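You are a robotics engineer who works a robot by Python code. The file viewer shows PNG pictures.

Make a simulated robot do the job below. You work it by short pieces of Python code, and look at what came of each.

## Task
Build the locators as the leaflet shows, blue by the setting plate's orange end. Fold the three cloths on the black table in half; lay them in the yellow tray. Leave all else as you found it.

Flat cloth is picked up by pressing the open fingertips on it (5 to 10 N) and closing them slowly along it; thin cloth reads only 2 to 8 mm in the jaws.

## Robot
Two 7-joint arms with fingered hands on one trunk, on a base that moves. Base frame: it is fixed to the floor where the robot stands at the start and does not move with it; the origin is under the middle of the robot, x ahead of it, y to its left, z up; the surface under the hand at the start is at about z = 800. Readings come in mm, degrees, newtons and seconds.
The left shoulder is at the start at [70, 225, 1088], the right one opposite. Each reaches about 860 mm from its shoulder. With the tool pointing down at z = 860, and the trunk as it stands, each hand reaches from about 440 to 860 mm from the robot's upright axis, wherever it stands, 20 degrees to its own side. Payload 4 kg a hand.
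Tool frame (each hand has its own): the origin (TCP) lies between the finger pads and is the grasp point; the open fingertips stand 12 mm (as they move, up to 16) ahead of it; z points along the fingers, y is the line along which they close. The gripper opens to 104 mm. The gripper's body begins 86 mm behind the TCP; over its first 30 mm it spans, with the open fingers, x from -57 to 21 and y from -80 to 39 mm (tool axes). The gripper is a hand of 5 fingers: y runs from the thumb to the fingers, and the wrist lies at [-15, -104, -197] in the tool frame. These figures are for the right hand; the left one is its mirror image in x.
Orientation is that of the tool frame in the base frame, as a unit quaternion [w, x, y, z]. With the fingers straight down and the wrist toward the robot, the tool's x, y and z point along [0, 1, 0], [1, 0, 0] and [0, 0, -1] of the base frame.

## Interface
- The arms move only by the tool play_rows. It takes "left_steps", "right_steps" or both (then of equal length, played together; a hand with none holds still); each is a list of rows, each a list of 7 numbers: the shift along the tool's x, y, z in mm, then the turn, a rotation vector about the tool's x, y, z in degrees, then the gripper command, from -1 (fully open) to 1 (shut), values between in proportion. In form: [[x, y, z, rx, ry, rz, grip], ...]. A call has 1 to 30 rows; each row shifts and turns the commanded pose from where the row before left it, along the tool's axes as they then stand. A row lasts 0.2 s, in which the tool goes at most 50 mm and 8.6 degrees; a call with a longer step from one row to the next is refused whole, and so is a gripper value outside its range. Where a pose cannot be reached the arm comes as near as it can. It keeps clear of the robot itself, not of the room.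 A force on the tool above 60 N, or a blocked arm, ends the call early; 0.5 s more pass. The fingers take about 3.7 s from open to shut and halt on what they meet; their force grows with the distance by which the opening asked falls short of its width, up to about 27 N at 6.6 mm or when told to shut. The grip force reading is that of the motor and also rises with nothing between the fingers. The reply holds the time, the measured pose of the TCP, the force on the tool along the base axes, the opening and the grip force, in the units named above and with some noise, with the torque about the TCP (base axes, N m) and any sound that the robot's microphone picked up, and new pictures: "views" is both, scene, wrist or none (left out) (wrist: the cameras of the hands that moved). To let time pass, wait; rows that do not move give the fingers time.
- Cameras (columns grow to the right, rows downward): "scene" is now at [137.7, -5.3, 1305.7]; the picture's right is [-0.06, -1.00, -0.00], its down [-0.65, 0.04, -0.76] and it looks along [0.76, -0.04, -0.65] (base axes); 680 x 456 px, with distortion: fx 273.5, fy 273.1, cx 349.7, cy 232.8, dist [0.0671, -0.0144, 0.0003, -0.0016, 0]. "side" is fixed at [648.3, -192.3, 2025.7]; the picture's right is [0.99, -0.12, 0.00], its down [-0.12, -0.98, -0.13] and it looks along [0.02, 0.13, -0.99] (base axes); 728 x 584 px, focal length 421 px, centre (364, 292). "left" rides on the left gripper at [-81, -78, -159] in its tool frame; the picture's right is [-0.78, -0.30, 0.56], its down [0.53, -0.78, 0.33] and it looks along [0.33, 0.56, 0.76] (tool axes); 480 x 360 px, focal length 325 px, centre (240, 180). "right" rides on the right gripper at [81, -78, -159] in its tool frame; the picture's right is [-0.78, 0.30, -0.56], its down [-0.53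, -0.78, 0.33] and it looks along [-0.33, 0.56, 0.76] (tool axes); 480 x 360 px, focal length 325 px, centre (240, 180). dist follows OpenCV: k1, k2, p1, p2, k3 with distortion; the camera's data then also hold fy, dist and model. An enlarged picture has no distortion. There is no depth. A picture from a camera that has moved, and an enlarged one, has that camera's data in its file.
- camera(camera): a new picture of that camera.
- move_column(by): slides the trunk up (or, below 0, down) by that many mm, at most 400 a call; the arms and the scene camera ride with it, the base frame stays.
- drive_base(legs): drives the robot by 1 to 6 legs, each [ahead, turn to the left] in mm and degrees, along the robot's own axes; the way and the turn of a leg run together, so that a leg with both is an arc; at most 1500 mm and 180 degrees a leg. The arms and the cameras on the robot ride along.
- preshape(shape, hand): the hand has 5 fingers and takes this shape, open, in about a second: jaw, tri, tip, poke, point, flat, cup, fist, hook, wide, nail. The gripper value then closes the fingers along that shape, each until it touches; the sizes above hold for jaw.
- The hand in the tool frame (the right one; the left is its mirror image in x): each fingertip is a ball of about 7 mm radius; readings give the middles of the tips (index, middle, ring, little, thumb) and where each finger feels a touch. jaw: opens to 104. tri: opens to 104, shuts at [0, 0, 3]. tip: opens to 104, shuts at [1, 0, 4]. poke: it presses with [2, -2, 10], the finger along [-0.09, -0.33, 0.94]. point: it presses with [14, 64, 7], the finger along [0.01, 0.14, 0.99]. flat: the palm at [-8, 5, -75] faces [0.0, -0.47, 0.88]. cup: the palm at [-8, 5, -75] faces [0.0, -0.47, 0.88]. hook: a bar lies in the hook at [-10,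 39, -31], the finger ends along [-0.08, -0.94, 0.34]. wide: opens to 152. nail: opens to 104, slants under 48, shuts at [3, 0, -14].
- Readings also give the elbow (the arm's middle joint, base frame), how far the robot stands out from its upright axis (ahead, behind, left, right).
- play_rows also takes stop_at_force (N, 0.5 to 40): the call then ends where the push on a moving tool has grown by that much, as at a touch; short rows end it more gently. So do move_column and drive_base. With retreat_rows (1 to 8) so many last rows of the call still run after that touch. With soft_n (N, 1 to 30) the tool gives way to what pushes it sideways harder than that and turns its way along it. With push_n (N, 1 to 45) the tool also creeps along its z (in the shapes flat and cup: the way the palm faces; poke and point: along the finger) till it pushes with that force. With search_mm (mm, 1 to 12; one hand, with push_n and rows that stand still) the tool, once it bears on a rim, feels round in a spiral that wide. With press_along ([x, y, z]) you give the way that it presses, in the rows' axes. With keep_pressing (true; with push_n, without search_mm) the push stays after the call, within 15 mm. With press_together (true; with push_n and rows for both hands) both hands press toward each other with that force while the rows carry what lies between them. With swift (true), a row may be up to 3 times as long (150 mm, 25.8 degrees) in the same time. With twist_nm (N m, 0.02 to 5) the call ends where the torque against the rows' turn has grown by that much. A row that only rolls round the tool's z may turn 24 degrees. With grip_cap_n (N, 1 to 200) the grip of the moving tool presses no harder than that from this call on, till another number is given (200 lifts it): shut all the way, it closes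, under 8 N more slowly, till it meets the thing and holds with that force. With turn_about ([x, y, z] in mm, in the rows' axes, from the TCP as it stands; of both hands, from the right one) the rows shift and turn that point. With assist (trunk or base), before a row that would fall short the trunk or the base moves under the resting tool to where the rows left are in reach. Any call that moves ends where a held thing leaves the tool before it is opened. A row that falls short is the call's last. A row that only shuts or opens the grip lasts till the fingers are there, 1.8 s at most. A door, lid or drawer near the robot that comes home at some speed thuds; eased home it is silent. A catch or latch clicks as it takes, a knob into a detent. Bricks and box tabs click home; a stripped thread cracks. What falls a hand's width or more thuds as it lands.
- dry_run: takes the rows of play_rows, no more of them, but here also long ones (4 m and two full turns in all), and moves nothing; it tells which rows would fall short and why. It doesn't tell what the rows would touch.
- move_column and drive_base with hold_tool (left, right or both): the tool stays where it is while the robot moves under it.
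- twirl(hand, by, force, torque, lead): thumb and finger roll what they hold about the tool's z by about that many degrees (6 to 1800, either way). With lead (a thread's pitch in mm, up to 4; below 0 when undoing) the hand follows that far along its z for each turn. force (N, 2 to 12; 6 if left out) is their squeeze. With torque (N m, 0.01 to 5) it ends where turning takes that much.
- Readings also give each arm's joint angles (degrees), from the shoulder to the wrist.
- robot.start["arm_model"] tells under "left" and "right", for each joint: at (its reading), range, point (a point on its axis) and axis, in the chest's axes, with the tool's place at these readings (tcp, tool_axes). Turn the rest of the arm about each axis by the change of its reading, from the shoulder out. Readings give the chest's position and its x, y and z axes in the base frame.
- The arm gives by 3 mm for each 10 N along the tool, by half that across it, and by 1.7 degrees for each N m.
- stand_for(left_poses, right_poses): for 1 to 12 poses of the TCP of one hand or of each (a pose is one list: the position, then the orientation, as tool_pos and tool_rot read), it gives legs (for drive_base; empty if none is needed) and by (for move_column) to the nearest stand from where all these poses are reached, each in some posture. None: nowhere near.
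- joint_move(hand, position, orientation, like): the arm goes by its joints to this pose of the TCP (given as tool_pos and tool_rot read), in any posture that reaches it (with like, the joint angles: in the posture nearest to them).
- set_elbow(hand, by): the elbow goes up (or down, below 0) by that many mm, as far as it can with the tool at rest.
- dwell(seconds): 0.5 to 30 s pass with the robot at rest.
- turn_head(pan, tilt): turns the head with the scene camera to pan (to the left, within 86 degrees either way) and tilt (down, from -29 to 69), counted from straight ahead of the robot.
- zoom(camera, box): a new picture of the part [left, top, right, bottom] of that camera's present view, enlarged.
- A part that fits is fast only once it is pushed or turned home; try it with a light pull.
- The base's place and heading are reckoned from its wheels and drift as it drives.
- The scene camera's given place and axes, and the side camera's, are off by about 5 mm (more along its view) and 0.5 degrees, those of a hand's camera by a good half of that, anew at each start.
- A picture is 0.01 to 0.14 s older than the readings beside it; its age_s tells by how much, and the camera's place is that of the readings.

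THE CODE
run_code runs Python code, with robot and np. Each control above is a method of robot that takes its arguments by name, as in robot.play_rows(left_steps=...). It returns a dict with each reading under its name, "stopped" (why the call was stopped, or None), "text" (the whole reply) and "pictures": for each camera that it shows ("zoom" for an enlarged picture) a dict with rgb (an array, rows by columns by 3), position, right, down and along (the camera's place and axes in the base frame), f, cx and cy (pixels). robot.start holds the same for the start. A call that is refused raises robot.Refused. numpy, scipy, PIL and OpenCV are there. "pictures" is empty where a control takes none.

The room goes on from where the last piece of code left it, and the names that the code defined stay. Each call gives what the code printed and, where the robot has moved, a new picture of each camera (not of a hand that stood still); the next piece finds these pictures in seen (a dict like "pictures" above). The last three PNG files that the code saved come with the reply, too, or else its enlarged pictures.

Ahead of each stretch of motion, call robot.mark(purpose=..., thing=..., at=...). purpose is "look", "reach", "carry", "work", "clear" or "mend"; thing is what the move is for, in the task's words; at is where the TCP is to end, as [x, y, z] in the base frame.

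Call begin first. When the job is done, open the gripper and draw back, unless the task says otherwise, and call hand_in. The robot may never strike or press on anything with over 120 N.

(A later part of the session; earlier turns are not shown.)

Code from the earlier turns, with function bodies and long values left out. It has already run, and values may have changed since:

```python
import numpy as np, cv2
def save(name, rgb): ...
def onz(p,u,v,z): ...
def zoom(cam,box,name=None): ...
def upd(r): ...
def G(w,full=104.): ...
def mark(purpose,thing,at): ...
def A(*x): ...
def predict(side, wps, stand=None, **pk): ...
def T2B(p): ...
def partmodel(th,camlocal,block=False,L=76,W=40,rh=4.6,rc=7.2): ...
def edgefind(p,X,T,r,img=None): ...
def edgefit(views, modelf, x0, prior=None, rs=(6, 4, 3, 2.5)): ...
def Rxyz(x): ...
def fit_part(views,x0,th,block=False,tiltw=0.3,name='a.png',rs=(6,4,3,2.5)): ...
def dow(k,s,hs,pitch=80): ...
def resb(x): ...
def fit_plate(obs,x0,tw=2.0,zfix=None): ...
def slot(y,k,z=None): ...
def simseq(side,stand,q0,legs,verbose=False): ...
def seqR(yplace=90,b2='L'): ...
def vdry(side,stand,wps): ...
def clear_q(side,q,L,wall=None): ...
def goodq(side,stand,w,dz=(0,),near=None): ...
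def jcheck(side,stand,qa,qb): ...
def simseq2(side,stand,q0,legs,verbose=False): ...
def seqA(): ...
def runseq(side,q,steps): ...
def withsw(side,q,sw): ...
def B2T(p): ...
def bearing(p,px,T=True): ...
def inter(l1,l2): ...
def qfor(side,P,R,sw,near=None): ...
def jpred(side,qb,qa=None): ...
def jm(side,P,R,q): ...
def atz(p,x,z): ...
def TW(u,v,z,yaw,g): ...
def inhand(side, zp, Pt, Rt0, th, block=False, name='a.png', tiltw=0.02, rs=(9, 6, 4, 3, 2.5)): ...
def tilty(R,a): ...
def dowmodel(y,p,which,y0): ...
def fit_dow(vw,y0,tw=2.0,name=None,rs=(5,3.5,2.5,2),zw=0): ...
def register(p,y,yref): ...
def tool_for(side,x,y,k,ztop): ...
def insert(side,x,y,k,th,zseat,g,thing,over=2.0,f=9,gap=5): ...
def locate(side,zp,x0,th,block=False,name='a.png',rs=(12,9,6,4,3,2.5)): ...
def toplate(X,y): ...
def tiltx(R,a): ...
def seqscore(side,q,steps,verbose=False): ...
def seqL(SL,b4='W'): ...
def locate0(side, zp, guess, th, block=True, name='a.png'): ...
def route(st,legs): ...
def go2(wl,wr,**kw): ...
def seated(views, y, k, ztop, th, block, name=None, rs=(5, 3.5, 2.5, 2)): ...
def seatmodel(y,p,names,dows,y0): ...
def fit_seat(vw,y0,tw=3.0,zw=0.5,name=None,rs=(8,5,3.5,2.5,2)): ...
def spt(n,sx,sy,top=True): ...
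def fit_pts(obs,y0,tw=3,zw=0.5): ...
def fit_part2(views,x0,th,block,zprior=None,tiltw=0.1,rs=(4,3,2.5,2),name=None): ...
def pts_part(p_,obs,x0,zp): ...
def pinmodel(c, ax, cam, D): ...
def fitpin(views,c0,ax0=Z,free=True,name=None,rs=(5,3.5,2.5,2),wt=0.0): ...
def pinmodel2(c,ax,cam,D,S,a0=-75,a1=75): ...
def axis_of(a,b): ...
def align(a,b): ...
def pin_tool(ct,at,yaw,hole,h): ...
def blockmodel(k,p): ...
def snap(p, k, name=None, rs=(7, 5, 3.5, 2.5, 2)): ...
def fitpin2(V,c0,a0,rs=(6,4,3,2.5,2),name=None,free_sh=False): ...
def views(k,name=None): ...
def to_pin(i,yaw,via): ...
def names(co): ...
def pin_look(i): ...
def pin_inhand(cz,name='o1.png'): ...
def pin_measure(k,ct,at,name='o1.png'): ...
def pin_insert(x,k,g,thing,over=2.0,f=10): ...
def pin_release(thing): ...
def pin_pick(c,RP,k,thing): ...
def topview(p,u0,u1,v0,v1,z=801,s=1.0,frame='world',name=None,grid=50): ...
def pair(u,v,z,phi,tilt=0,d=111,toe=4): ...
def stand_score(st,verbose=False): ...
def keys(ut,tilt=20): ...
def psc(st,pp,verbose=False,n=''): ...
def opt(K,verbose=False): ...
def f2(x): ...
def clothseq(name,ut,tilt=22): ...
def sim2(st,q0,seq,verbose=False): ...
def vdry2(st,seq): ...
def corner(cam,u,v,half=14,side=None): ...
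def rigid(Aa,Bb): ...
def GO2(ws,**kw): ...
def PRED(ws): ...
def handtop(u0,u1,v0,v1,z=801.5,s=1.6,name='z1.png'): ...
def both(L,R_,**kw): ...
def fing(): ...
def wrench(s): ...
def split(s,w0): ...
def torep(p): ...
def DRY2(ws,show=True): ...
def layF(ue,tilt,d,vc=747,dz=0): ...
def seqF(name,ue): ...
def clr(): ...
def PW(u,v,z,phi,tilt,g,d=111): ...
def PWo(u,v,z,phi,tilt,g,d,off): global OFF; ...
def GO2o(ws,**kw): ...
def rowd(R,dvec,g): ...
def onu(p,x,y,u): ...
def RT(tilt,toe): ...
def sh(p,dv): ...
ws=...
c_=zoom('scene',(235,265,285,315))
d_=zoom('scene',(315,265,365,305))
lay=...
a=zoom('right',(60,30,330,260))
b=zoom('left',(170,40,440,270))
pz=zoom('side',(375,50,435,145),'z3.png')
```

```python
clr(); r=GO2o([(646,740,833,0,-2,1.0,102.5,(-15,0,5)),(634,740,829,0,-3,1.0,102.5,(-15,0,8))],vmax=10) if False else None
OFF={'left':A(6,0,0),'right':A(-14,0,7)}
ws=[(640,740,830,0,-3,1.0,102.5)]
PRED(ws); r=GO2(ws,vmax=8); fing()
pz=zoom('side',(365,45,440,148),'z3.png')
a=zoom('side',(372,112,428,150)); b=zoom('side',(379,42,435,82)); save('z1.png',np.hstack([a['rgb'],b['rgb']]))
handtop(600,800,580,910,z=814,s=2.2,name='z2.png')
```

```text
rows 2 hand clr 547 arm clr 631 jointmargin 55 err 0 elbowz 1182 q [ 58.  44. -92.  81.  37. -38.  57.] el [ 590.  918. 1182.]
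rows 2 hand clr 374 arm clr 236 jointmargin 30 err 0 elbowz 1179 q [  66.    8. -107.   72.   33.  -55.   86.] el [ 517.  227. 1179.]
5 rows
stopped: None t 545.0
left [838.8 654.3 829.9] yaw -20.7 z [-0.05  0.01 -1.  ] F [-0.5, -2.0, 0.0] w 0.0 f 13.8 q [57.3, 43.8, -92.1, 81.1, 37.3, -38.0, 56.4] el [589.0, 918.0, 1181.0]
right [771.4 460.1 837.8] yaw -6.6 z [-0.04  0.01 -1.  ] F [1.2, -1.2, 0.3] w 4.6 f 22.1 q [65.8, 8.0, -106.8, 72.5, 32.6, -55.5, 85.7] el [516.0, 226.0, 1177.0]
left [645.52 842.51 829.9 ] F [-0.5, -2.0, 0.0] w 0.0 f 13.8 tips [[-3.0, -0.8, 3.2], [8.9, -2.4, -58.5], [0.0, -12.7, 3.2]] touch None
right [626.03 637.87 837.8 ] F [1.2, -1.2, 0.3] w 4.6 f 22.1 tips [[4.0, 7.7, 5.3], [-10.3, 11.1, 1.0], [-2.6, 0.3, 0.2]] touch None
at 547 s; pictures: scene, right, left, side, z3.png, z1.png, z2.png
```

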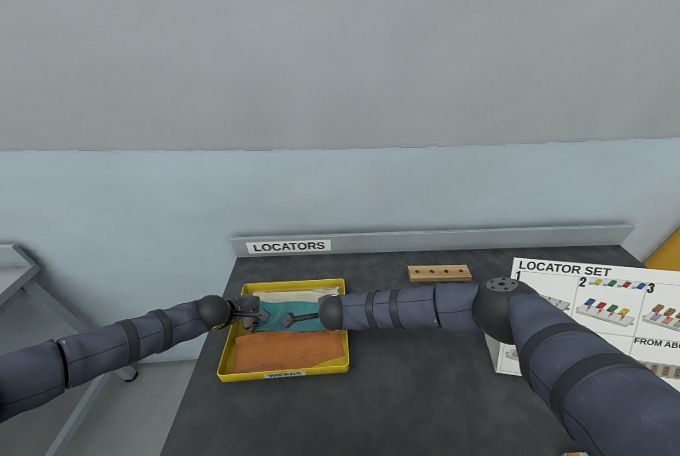

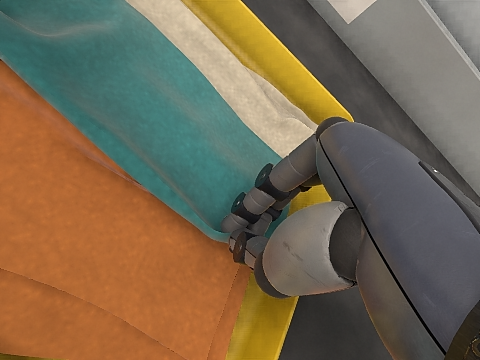

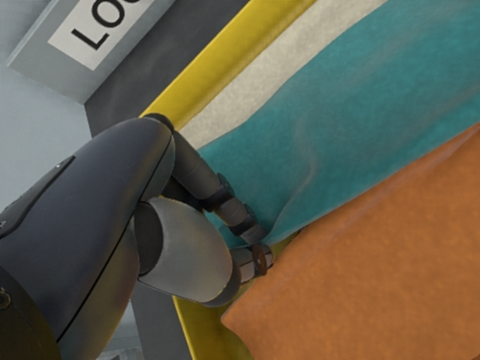

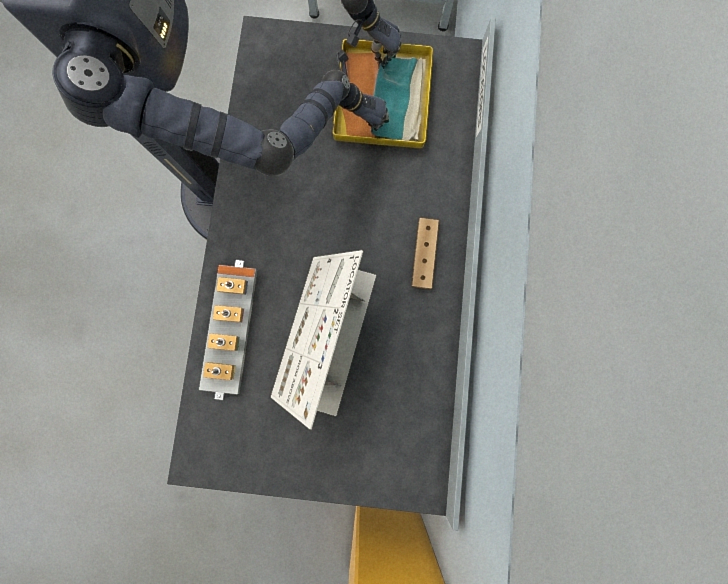

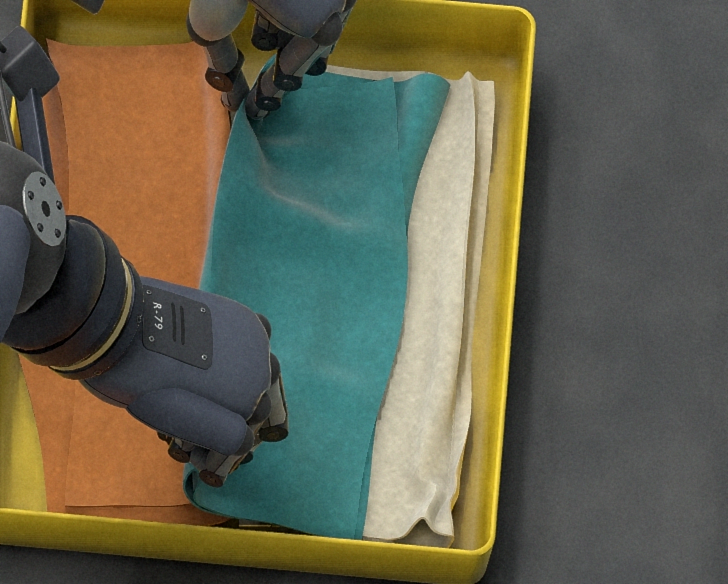

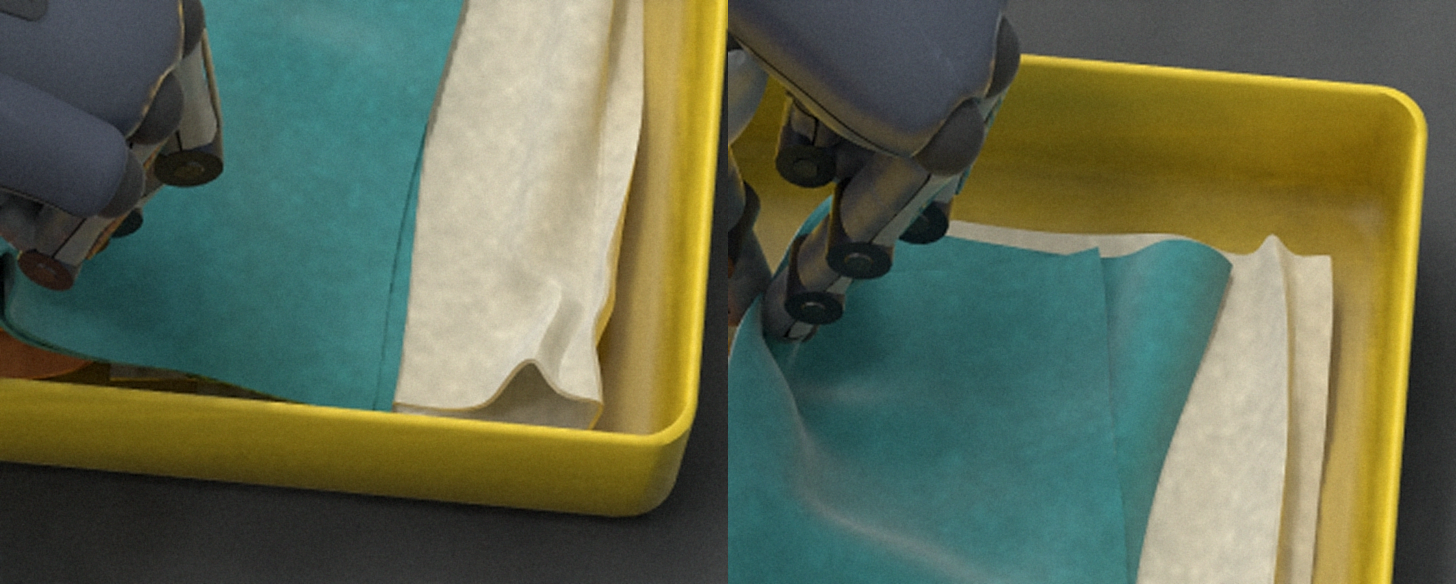

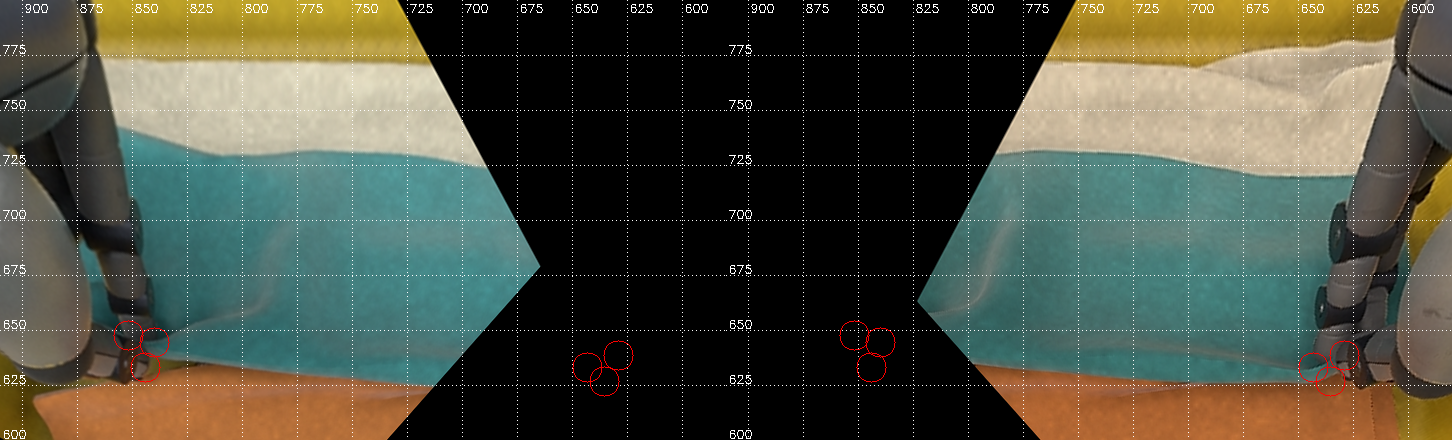

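```python
OFF={'left':A(0,0,0),'right':A(0,0,0)}
def LR(l,r_,tilt,g=1.0):
    w=PW(700,740,850,0,tilt,g,102.5); return (T2B(A(*l)),w[0][1],g),(T2B(A(*r_)),w[1][1],g)
def GOLR(seq,**kw):
    W_=[LR(*s) for s in seq]
    for i,s in enumerate(('left','right')): predict(s,[w[i] for w in W_])
    return go2([w[0] for w in W_],[w[1] for w in W_],**kw)
mark('mend','teal cloth',T2B(A(745,840,923))); clr()
r=GOLR([((672,842,865),(645,640,850),0),((710,841,908),(672,642,867),3),((745,840,923),(700,644,877),6)],vmax=16); fing()
pz=zoom('side',(365,15,445,148),'z3.png')
pS=zoom('scene',(225,255,325,335),'z2.png')
```

```text
rows 5 hand clr 548 arm clr 632 jointmargin 55 err 0 elbowz 1187 q [ 67.  40. -90.  74.  43. -37.  49.] el [ 617.  893. 1212.]
rows 3 hand clr 378 arm clr 238 jointmargin 28 err 0 elbowz 1183 q [  69.    5. -106.   63.   29.  -51.   84.] el [ 528.  244. 1193.]
10 rows
stopped: None t 549.3
left [935.8 627.8 923. ] yaw -20.8 z [ 0.11 -0.03 -0.99] F [-0.3, -3.6, -2.2] w 0.0 f 13.9 q [66.5, 39.7, -89.3, 73.5, 42.6, -36.8, 49.1] el [617.1, 892.0, 1212.0]
right [845.1 448.7 877.1] yaw -6.8 z [ 0.1  -0.03 -0.99] F [-0.6, -1.4, 0.6] w 4.4 f 22.1 q [68.7, 4.4, -105.4, 63.3, 29.0, -51.8, 84.2] el [528.0, 244.0, 1193.0]
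left [746.04 839.74 923.  ] F [-0.3, -3.6, -2.2] w 0.0 f 13.9 tips [[-3.0, -0.8, 3.2], [8.9, -2.4, -58.5], [0.0, -12.7, 3.2]] touch None
right [700.34 644.25 877.1 ] F [-0.6, -1.4, 0.6] w 4.4 f 22.1 tips [[4.1, 9.0, 3.4], [-10.3, 11.1, 1.0], [-2.6, 0.3, 0.2]] touch None
at 549 s; pictures: scene, right, left, side, z3.png, z2.png
```

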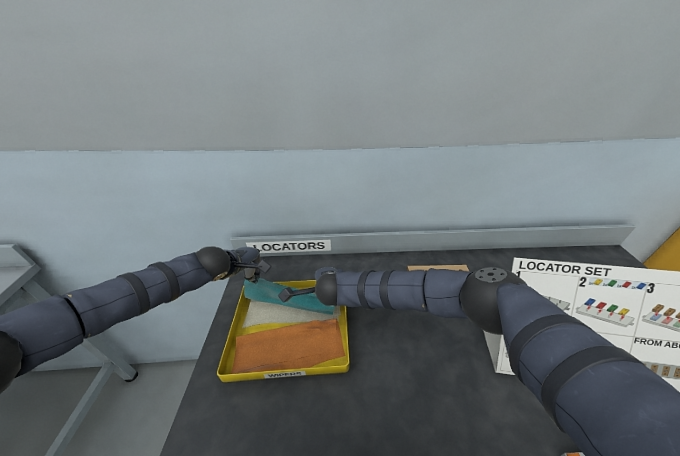

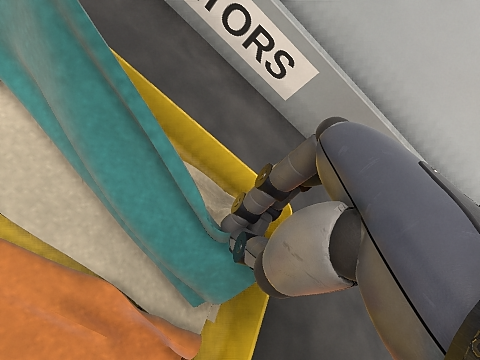

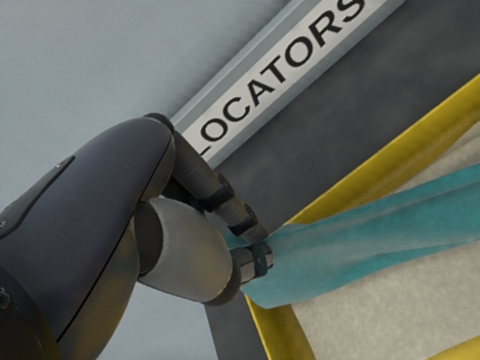

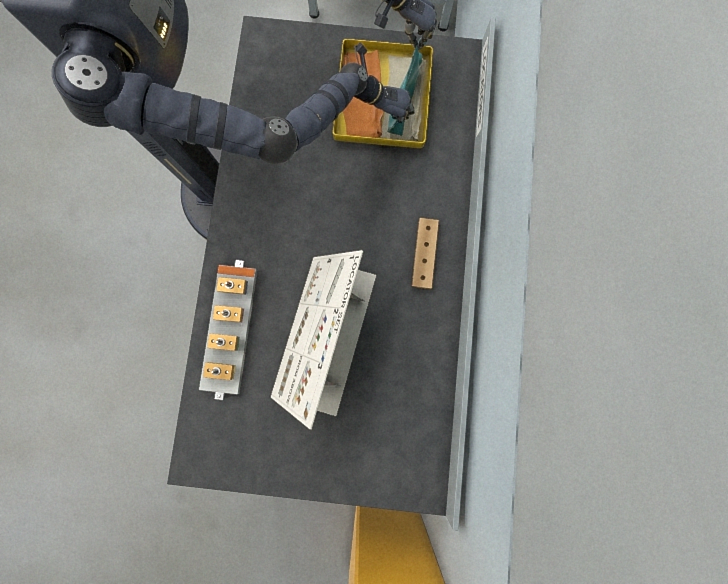

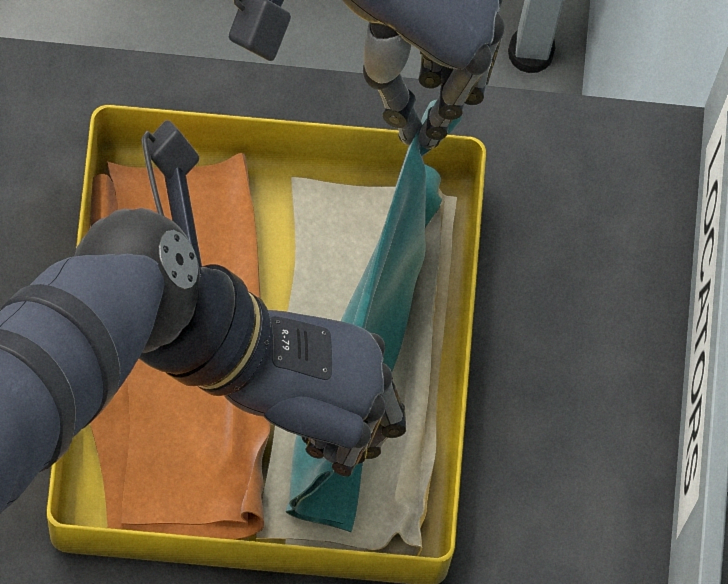

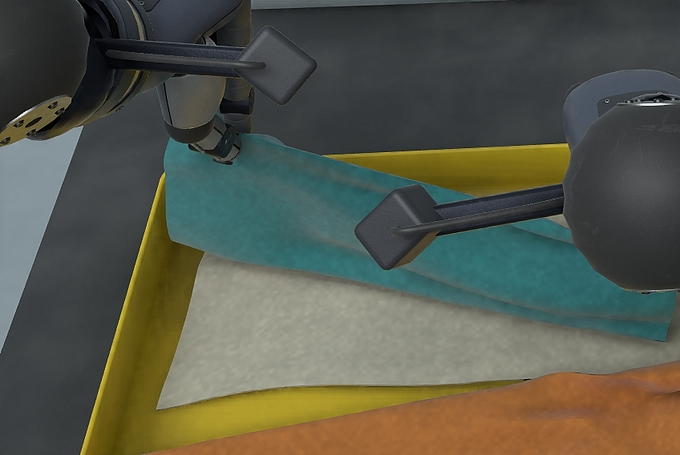

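```python
b=zoom('side',(395,25,440,75),'z1.png'); c_=zoom('scene',(235,268,280,312),'z2.png'); a=zoom('side',(378,105,428,150),'z3.png')
c2=sh(c_,(9.5,3,0))
```

```text
at 549 s; pictures: z1.png, z2.png, z3.png
```

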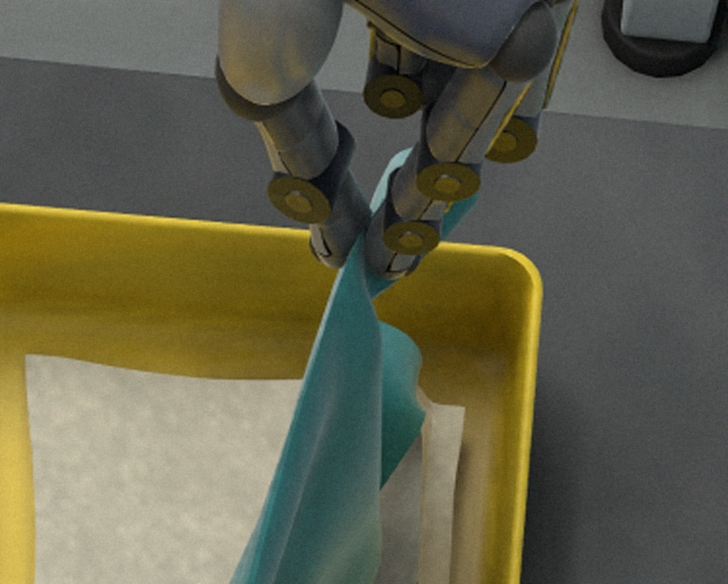

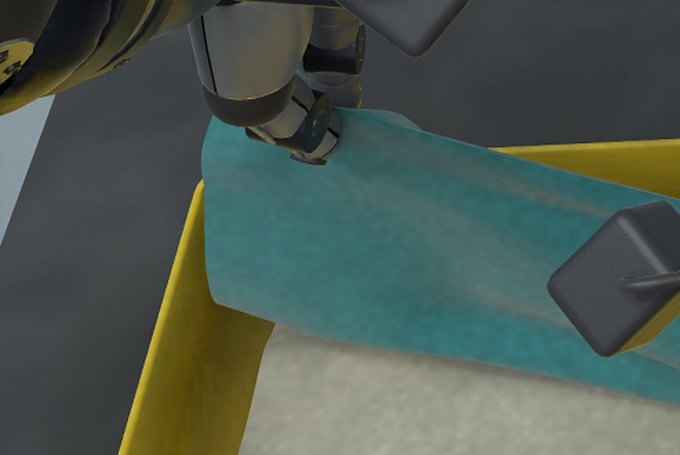

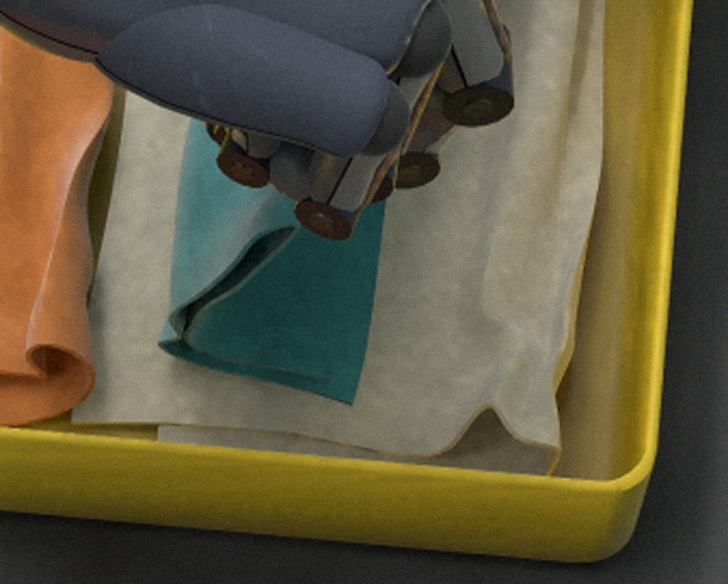

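```python
a2,b2=sh(torep(a),(2,4,0)),sh(torep(b),(2,4,0))
print('right corner',B2T(onz(a2,352,403,811)).round(),'heel',B2T(onz(a2,162,345,812)).round(),'white corner',B2T(onz(a2,74,421,808)).round())
for z_ in (818,830,845): print(z_,'bl',B2T(onz(b2,423,418,z_)).round(),'bulge',B2T(onz(b2,385,322,z_)).round(),'scene lowleft',B2T(onz(c2,214,301,z_)).round())
for z_ in (860,880,900,915): print(z_,'top-left bits',B2T(onz(b2,476,198,z_)).round(),B2T(onz(b2,405,150,z_)).round(),B2T(onz(b2,373,298,z_)).round())
```

```text
right corner [725. 617. 811.] heel [679. 627. 812.] white corner [660. 608. 808.]
818 bl [765. 869. 818.] bulge [753. 896. 818.] scene lowleft [753. 898. 818.]
830 bl [765. 860. 830.] bulge [752. 887. 830.] scene lowleft [744. 893. 830.]
845 bl [763. 849. 845.] bulge [751. 875. 845.] scene lowleft [733. 886. 845.]
860 top-left bits [771. 901. 860.] [751. 913. 860.] [747. 870. 860.]
880 top-left bits [769. 885. 880.] [750. 896. 880.] [745. 854. 880.]
900 top-left bits [767. 869. 900.] [749. 880. 900.] [744. 839. 900.]
915 top-left bits [766. 857. 915.] [748. 868. 915.] [743. 827. 915.]
at 549 s; pictures: none, as the robot has not moved
```

```python
clr()
r=GOLR([((749,836,917),(714,634,900),7),((747,835,898),(708,633,890),7),((732,836,875),(692,633,872),5),((702,837,850),(664,633,851),2),((674,838,834),(638,634,840),-2)],vmax=13); fing()
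pz=zoom('side',(365,45,440,148),'z3.png')
a=zoom('side',(372,112,428,150)); b=zoom('side',(383,42,439,82)); save('z1.png',np.hstack([a['rgb'],b['rgb']]))
handtop(600,800,580,910,z=814,s=2.2,name='z2.png')
```

```text
rows 4 hand clr 542 arm clr 626 jointmargin 55 err 0 elbowz 1180 q [ 59.  40. -92.  75.  40. -36.  53.] el [ 599.  900. 1180.]
rows 4 hand clr 370 arm clr 235 jointmargin 29 err 0 elbowz 1178 q [  66.    8. -106.   71.   32.  -54.   85.] el [ 516.  226. 1178.]
12 rows
stopped: None t 552.2
left [864.5 643.3 833.8] yaw -20.9 z [-0.03  0.01 -1.  ] F [0.7, -3.9, -1.5] w 0.0 f 13.4 q [59.3, 40.4, -93.0, 75.3, 40.2, -35.8, 53.9] el [601.0, 900.0, 1183.0]
right [781.  453.3 839.1] yaw -6.8 z [-0.03  0.01 -1.  ] F [1.2, -0.4, -0.2] w 4.4 f 22.0 q [66.4, 7.7, -107.6, 70.9, 32.7, -54.2, 85.8] el [518.0, 227.0, 1181.0]
left [673.09 837.91 833.8 ] F [0.7, -3.9, -1.5] w 0.0 f 13.4 tips [[-3.0, -0.8, 3.2], [8.9, -2.4, -58.5], [0.0, -12.7, 3.2]] touch None
right [636.97 633.54 839.1 ] F [1.2, -0.4, -0.2] w 4.4 f 22.0 tips [[4.1, 9.0, 3.4], [-10.3, 11.1, 1.0], [-2.6, 0.3, 0.2]] touch None
at 553 s; pictures: scene, right, left, side, z3.png, z1.png, z2.png
```

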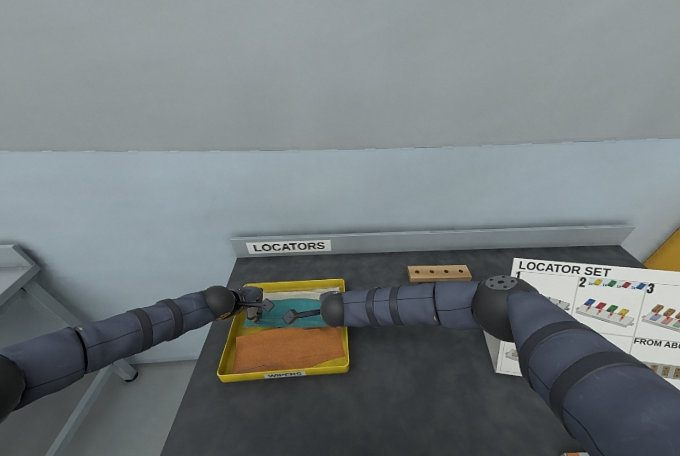

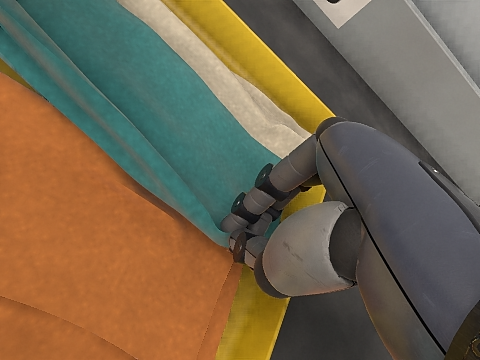

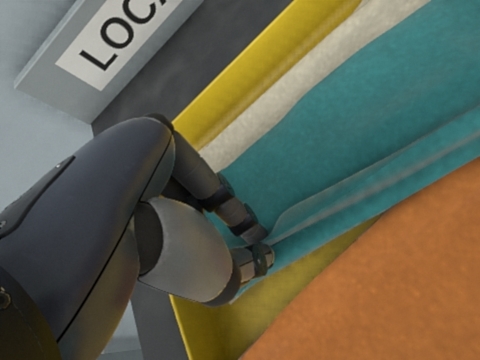

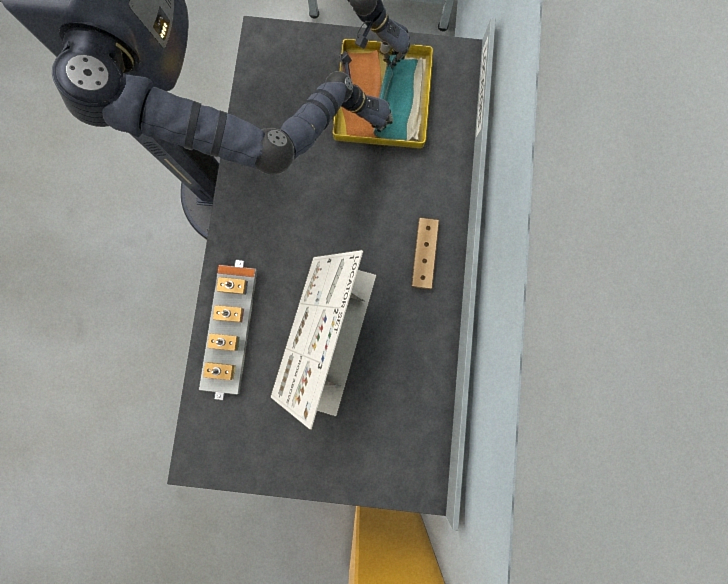

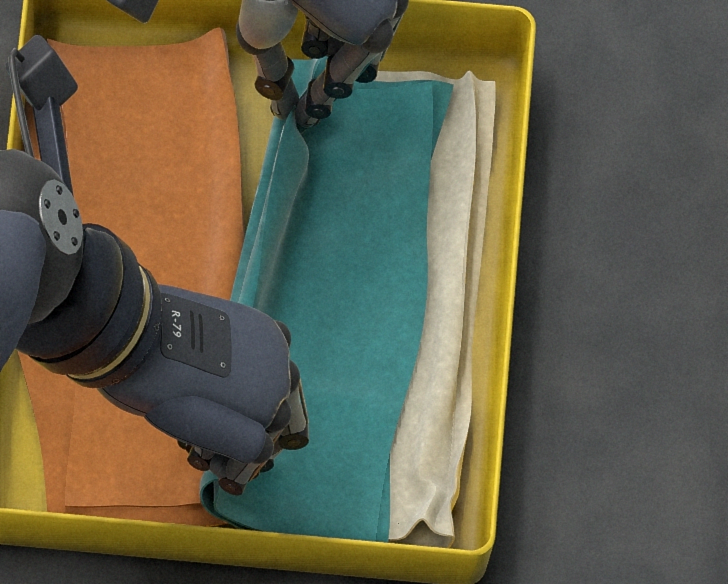

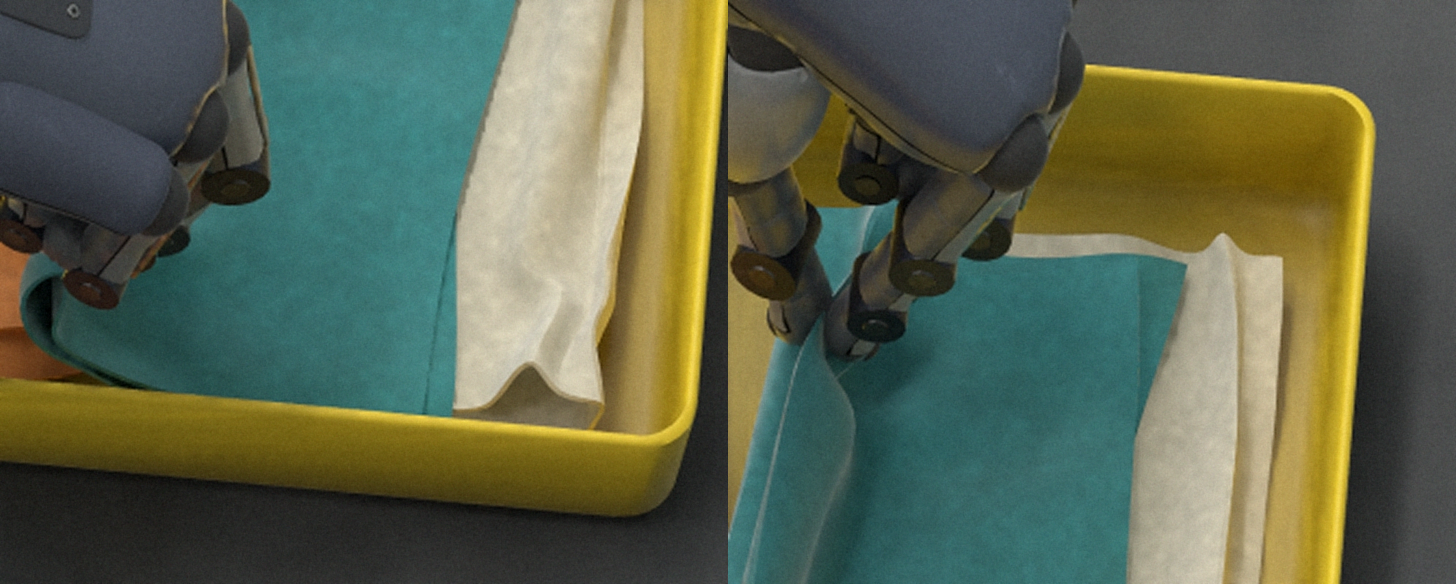

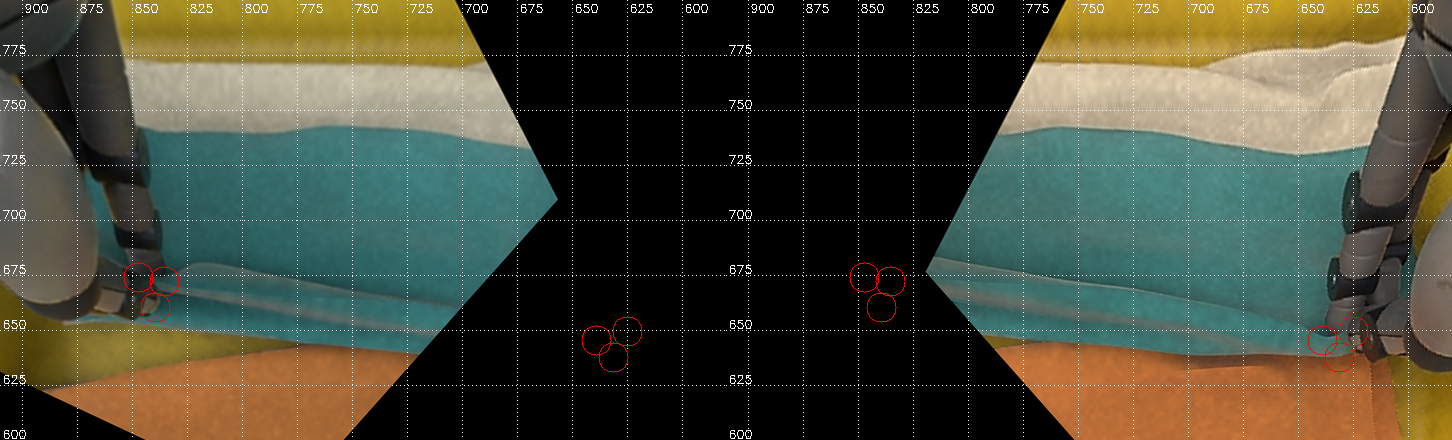

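```python
clr(); mark('carry','teal cloth',T2B(A(645,736,835)))
r=GOLR([((657,838,831),(629,634,838),-4)],vmax=8)
mark('clear','teal cloth',T2B(A(640,736,862)))
r=both([[0,0,0,0,0,0,G(24)]],[[0,0,0,0,0,0,G(24)]]); fing()
pz=zoom('side',(365,45,440,148),'z3.png')
a=zoom('side',(368,112,424,150)); b=zoom('side',(375,42,435,82)); save('z1.png',np.hstack([a['rgb'],b['rgb']]))
```

```text
rows 2 hand clr 543 arm clr 626 jointmargin 54 err 0 elbowz 1184 q [ 59.  42. -93.  78.  41. -38.  54.] el [ 598.  906. 1184.]
rows 2 hand clr 371 arm clr 236 jointmargin 31 err 0 elbowz 1182 q [  66.    8. -107.   71.   35.  -54.   84.] el [ 517.  226. 1182.]
4 rows
stopped: None t 553.8
left [849.1 647.5 830.6] yaw -20.3 z [-0.07  0.01 -1.  ] F [0.4, -4.5, -1.4] w 0.0 f 13.4 q [58.9, 41.5, -93.1, 77.7, 40.8, -37.9, 54.4] el [597.0, 906.0, 1183.0]
right [773.9 455.5 838.7] yaw -6.8 z [-0.07  0.02 -1.  ] F [1.4, -0.9, 0.3] w 4.4 f 22.3 q [66.5, 8.0, -107.1, 71.4, 35.4, -54.6, 84.2] el [517.0, 225.0, 1182.0]
left [657.43 838.   830.8 ] F [0.5, -4.2, -1.5] w 23.8 f 0.1 tips [[0.0, 20.1, 4.2], [8.6, -4.0, -47.0], [0.3, -20.2, 3.7]] touch None
right [629.67 633.92 838.5 ] F [1.1, -1.1, 0.1] w 23.1 f 0.1 tips [[9.3, 18.5, 4.6], [-8.8, 19.4, 3.6], [-0.1, -20.1, 3.7]] touch None
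at 555 s; pictures: scene, right, left, side, z3.png, z1.png
```

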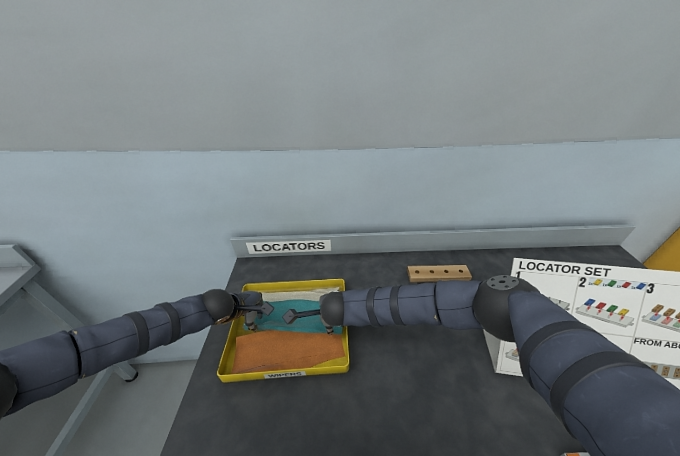

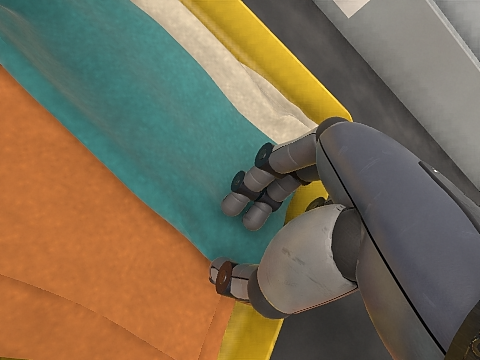

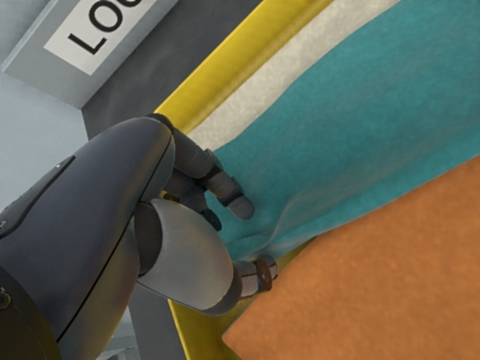

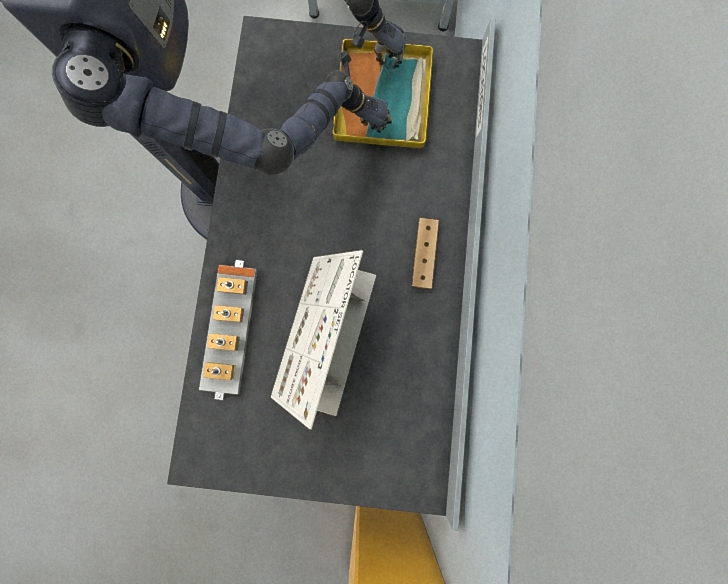

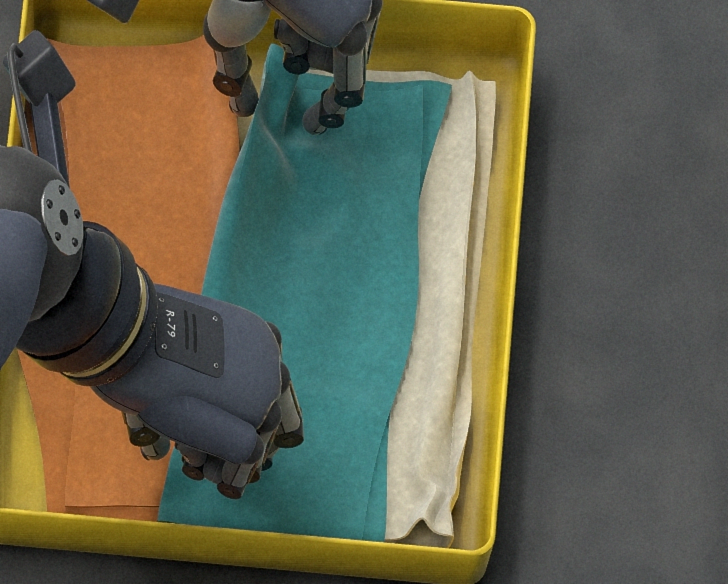

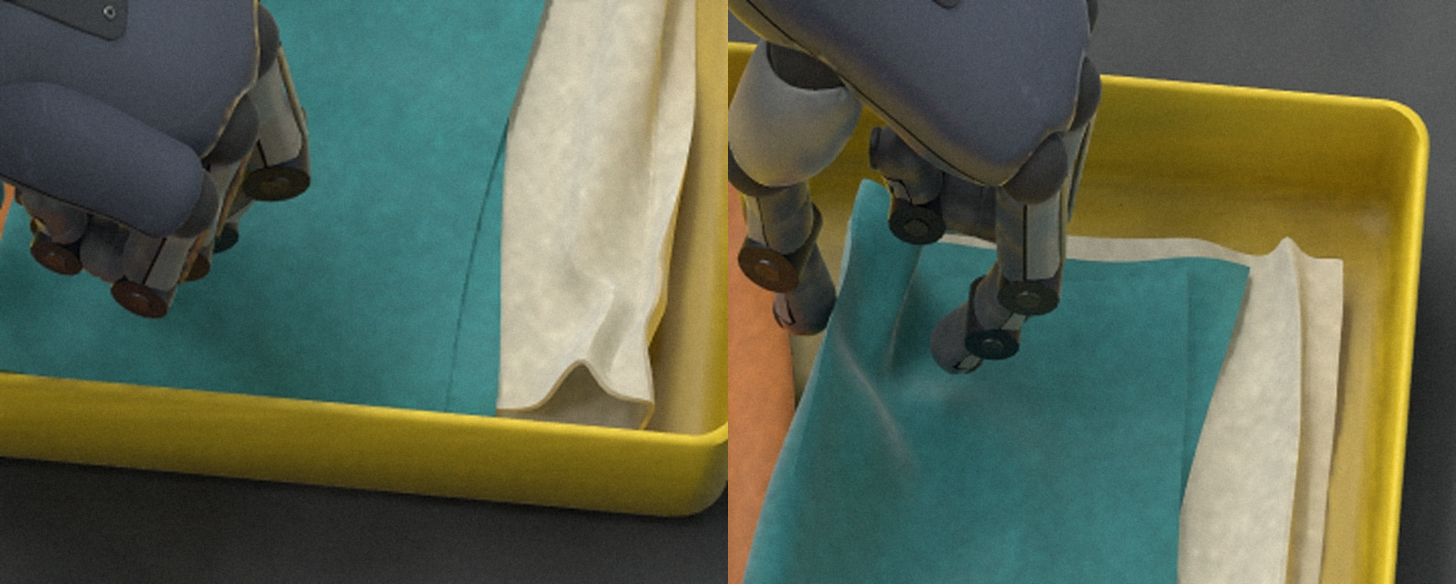

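```python
OFF={'left':A(0,0,0),'right':A(0,0,0)}
g24=G(24)
W0=LR((652,838,868),(625,634,873),-2,g24)
W1=PW(580,715,945,0,3,G(60),125); W2=PW(440,640,985,0,5,-1.0,190)
Wl=[W0[0],W1[0],W2[0]]; Wr=[W0[1],W1[1],W2[1]]
predict('left',Wl); predict('right',Wr)
mark('clear','teal cloth',T2B(A(440,640,985))); clr()
r=go2(Wl,Wr,vmax=26); 
r=both([[0,0,0,0,0,0,-1.0]],[[0,0,0,0,0,0,-1.0]]); fing()
pz=zoom('side',(310,20,450,170))
topview(pz,480,810,560,930,z=812,s=2.5,name='z1.png',grid=25)
pz2=zoom('scene',(205,265,365,390),'z3.png')
```

```text
rows 8 hand clr 545 arm clr 629 jointmargin 1 err 0 elbowz 1193 q [ 54.  75. -92. 143.  12. -64.  80.] el [ 490. 1043. 1255.]
rows 10 hand clr 233 arm clr 226 jointmargin 1 err 0 elbowz 1191 q [  76.   52. -116.  143.   11.  -80.  100.] el [ 376.   29. 1259.]
15 rows
stopped: None t 558.6
left [636.5 690.6 986. ] yaw -21.1 z [ 0.08 -0.02 -1.  ] F [1.2, -5.1, 0.2] w 94.6 f 0.0 q [52.3, 74.8, -89.1, 142.9, 12.9, -63.8, 78.8] el [488.0, 1044.0, 1254.0]
right [545.9 321.2 984.4] yaw -6.5 z [ 0.1  -0.02 -0.99] F [0.1, -1.1, 0.9] w 102.1 f 0.0 q [75.8, 52.9, -116.1, 143.2, 10.6, -80.4, 99.5] el [374.0, 28.0, 1257.0]
left [439.73 830.01 985.7 ] F [1.5, -5.2, -1.3] w 94.6 f 0.1 tips [[-0.2, 54.5, 3.8], [8.6, -4.0, -47.0], [-0.1, -59.5, 0.5]] touch None
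right [440.14 449.59 984.5 ] F [0.1, -0.9, 1.0] w 102.1 f 0.0 tips [[9.4, 58.8, 3.0], [-8.2, 58.8, 4.5], [-0.4, -60.3, 1.7]] touch None
at 561 s; pictures: scene, right, left, side, z1.png, z3.png
```

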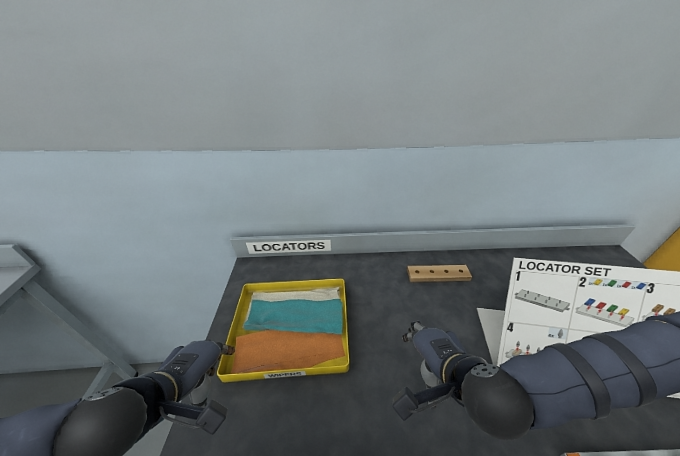

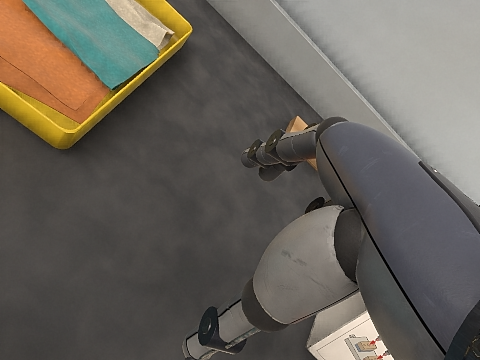

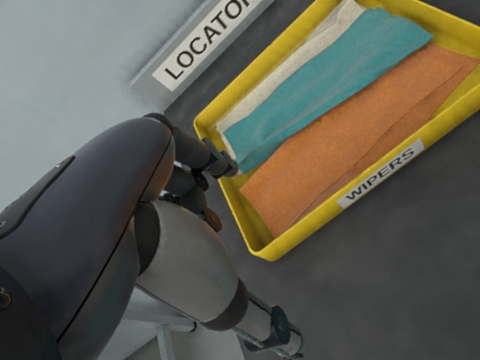

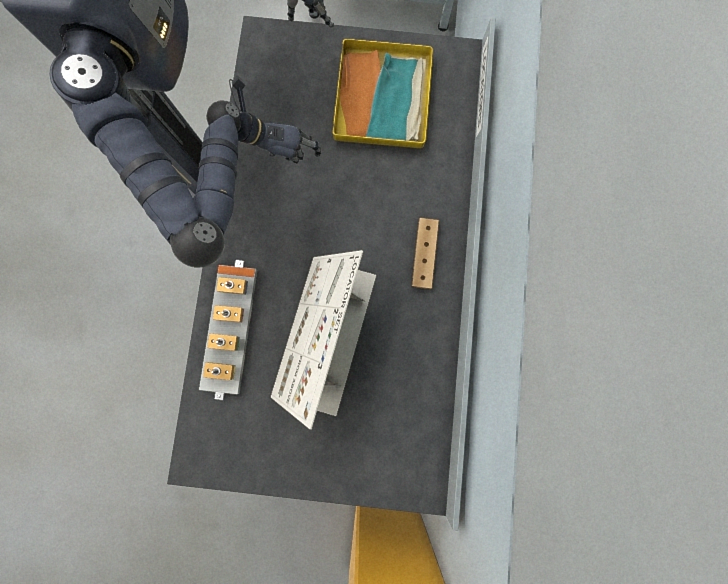

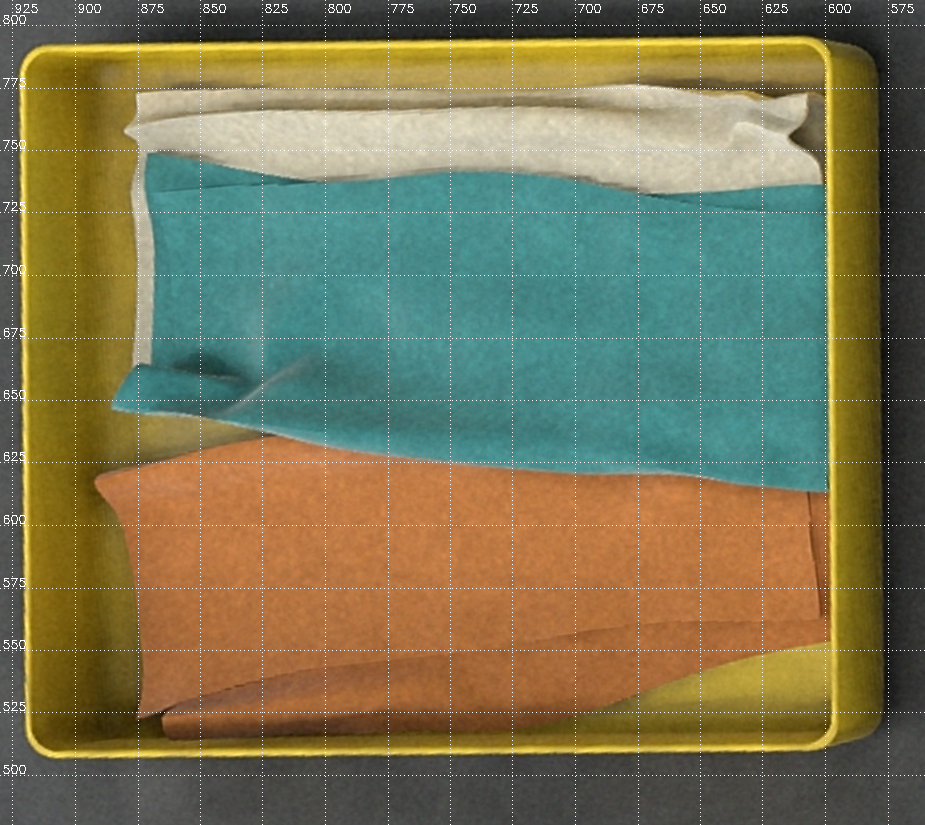

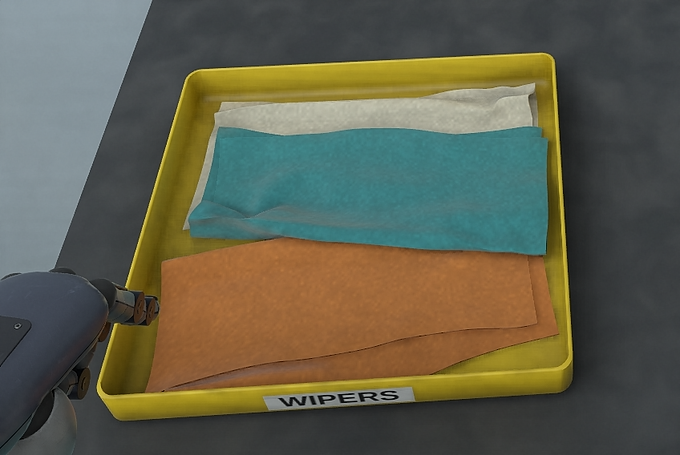

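```python
a=zoom('side',(185,255,275,405)); b=zoom('side',(262,245,382,435)); save('z1.png',np.hstack([a['rgb'],b['rgb']]))
s0=robot.start['pictures']['side']['rgb']; s1=robot.camera(camera='side')['pictures']['side']['rgb']
save('z2.png',np.hstack([s0,s1]))
zoom('right',(40,0,200,150),'z3.png');
```

```text
at 566 s; pictures: z1.png, z2.png, z3.png
```

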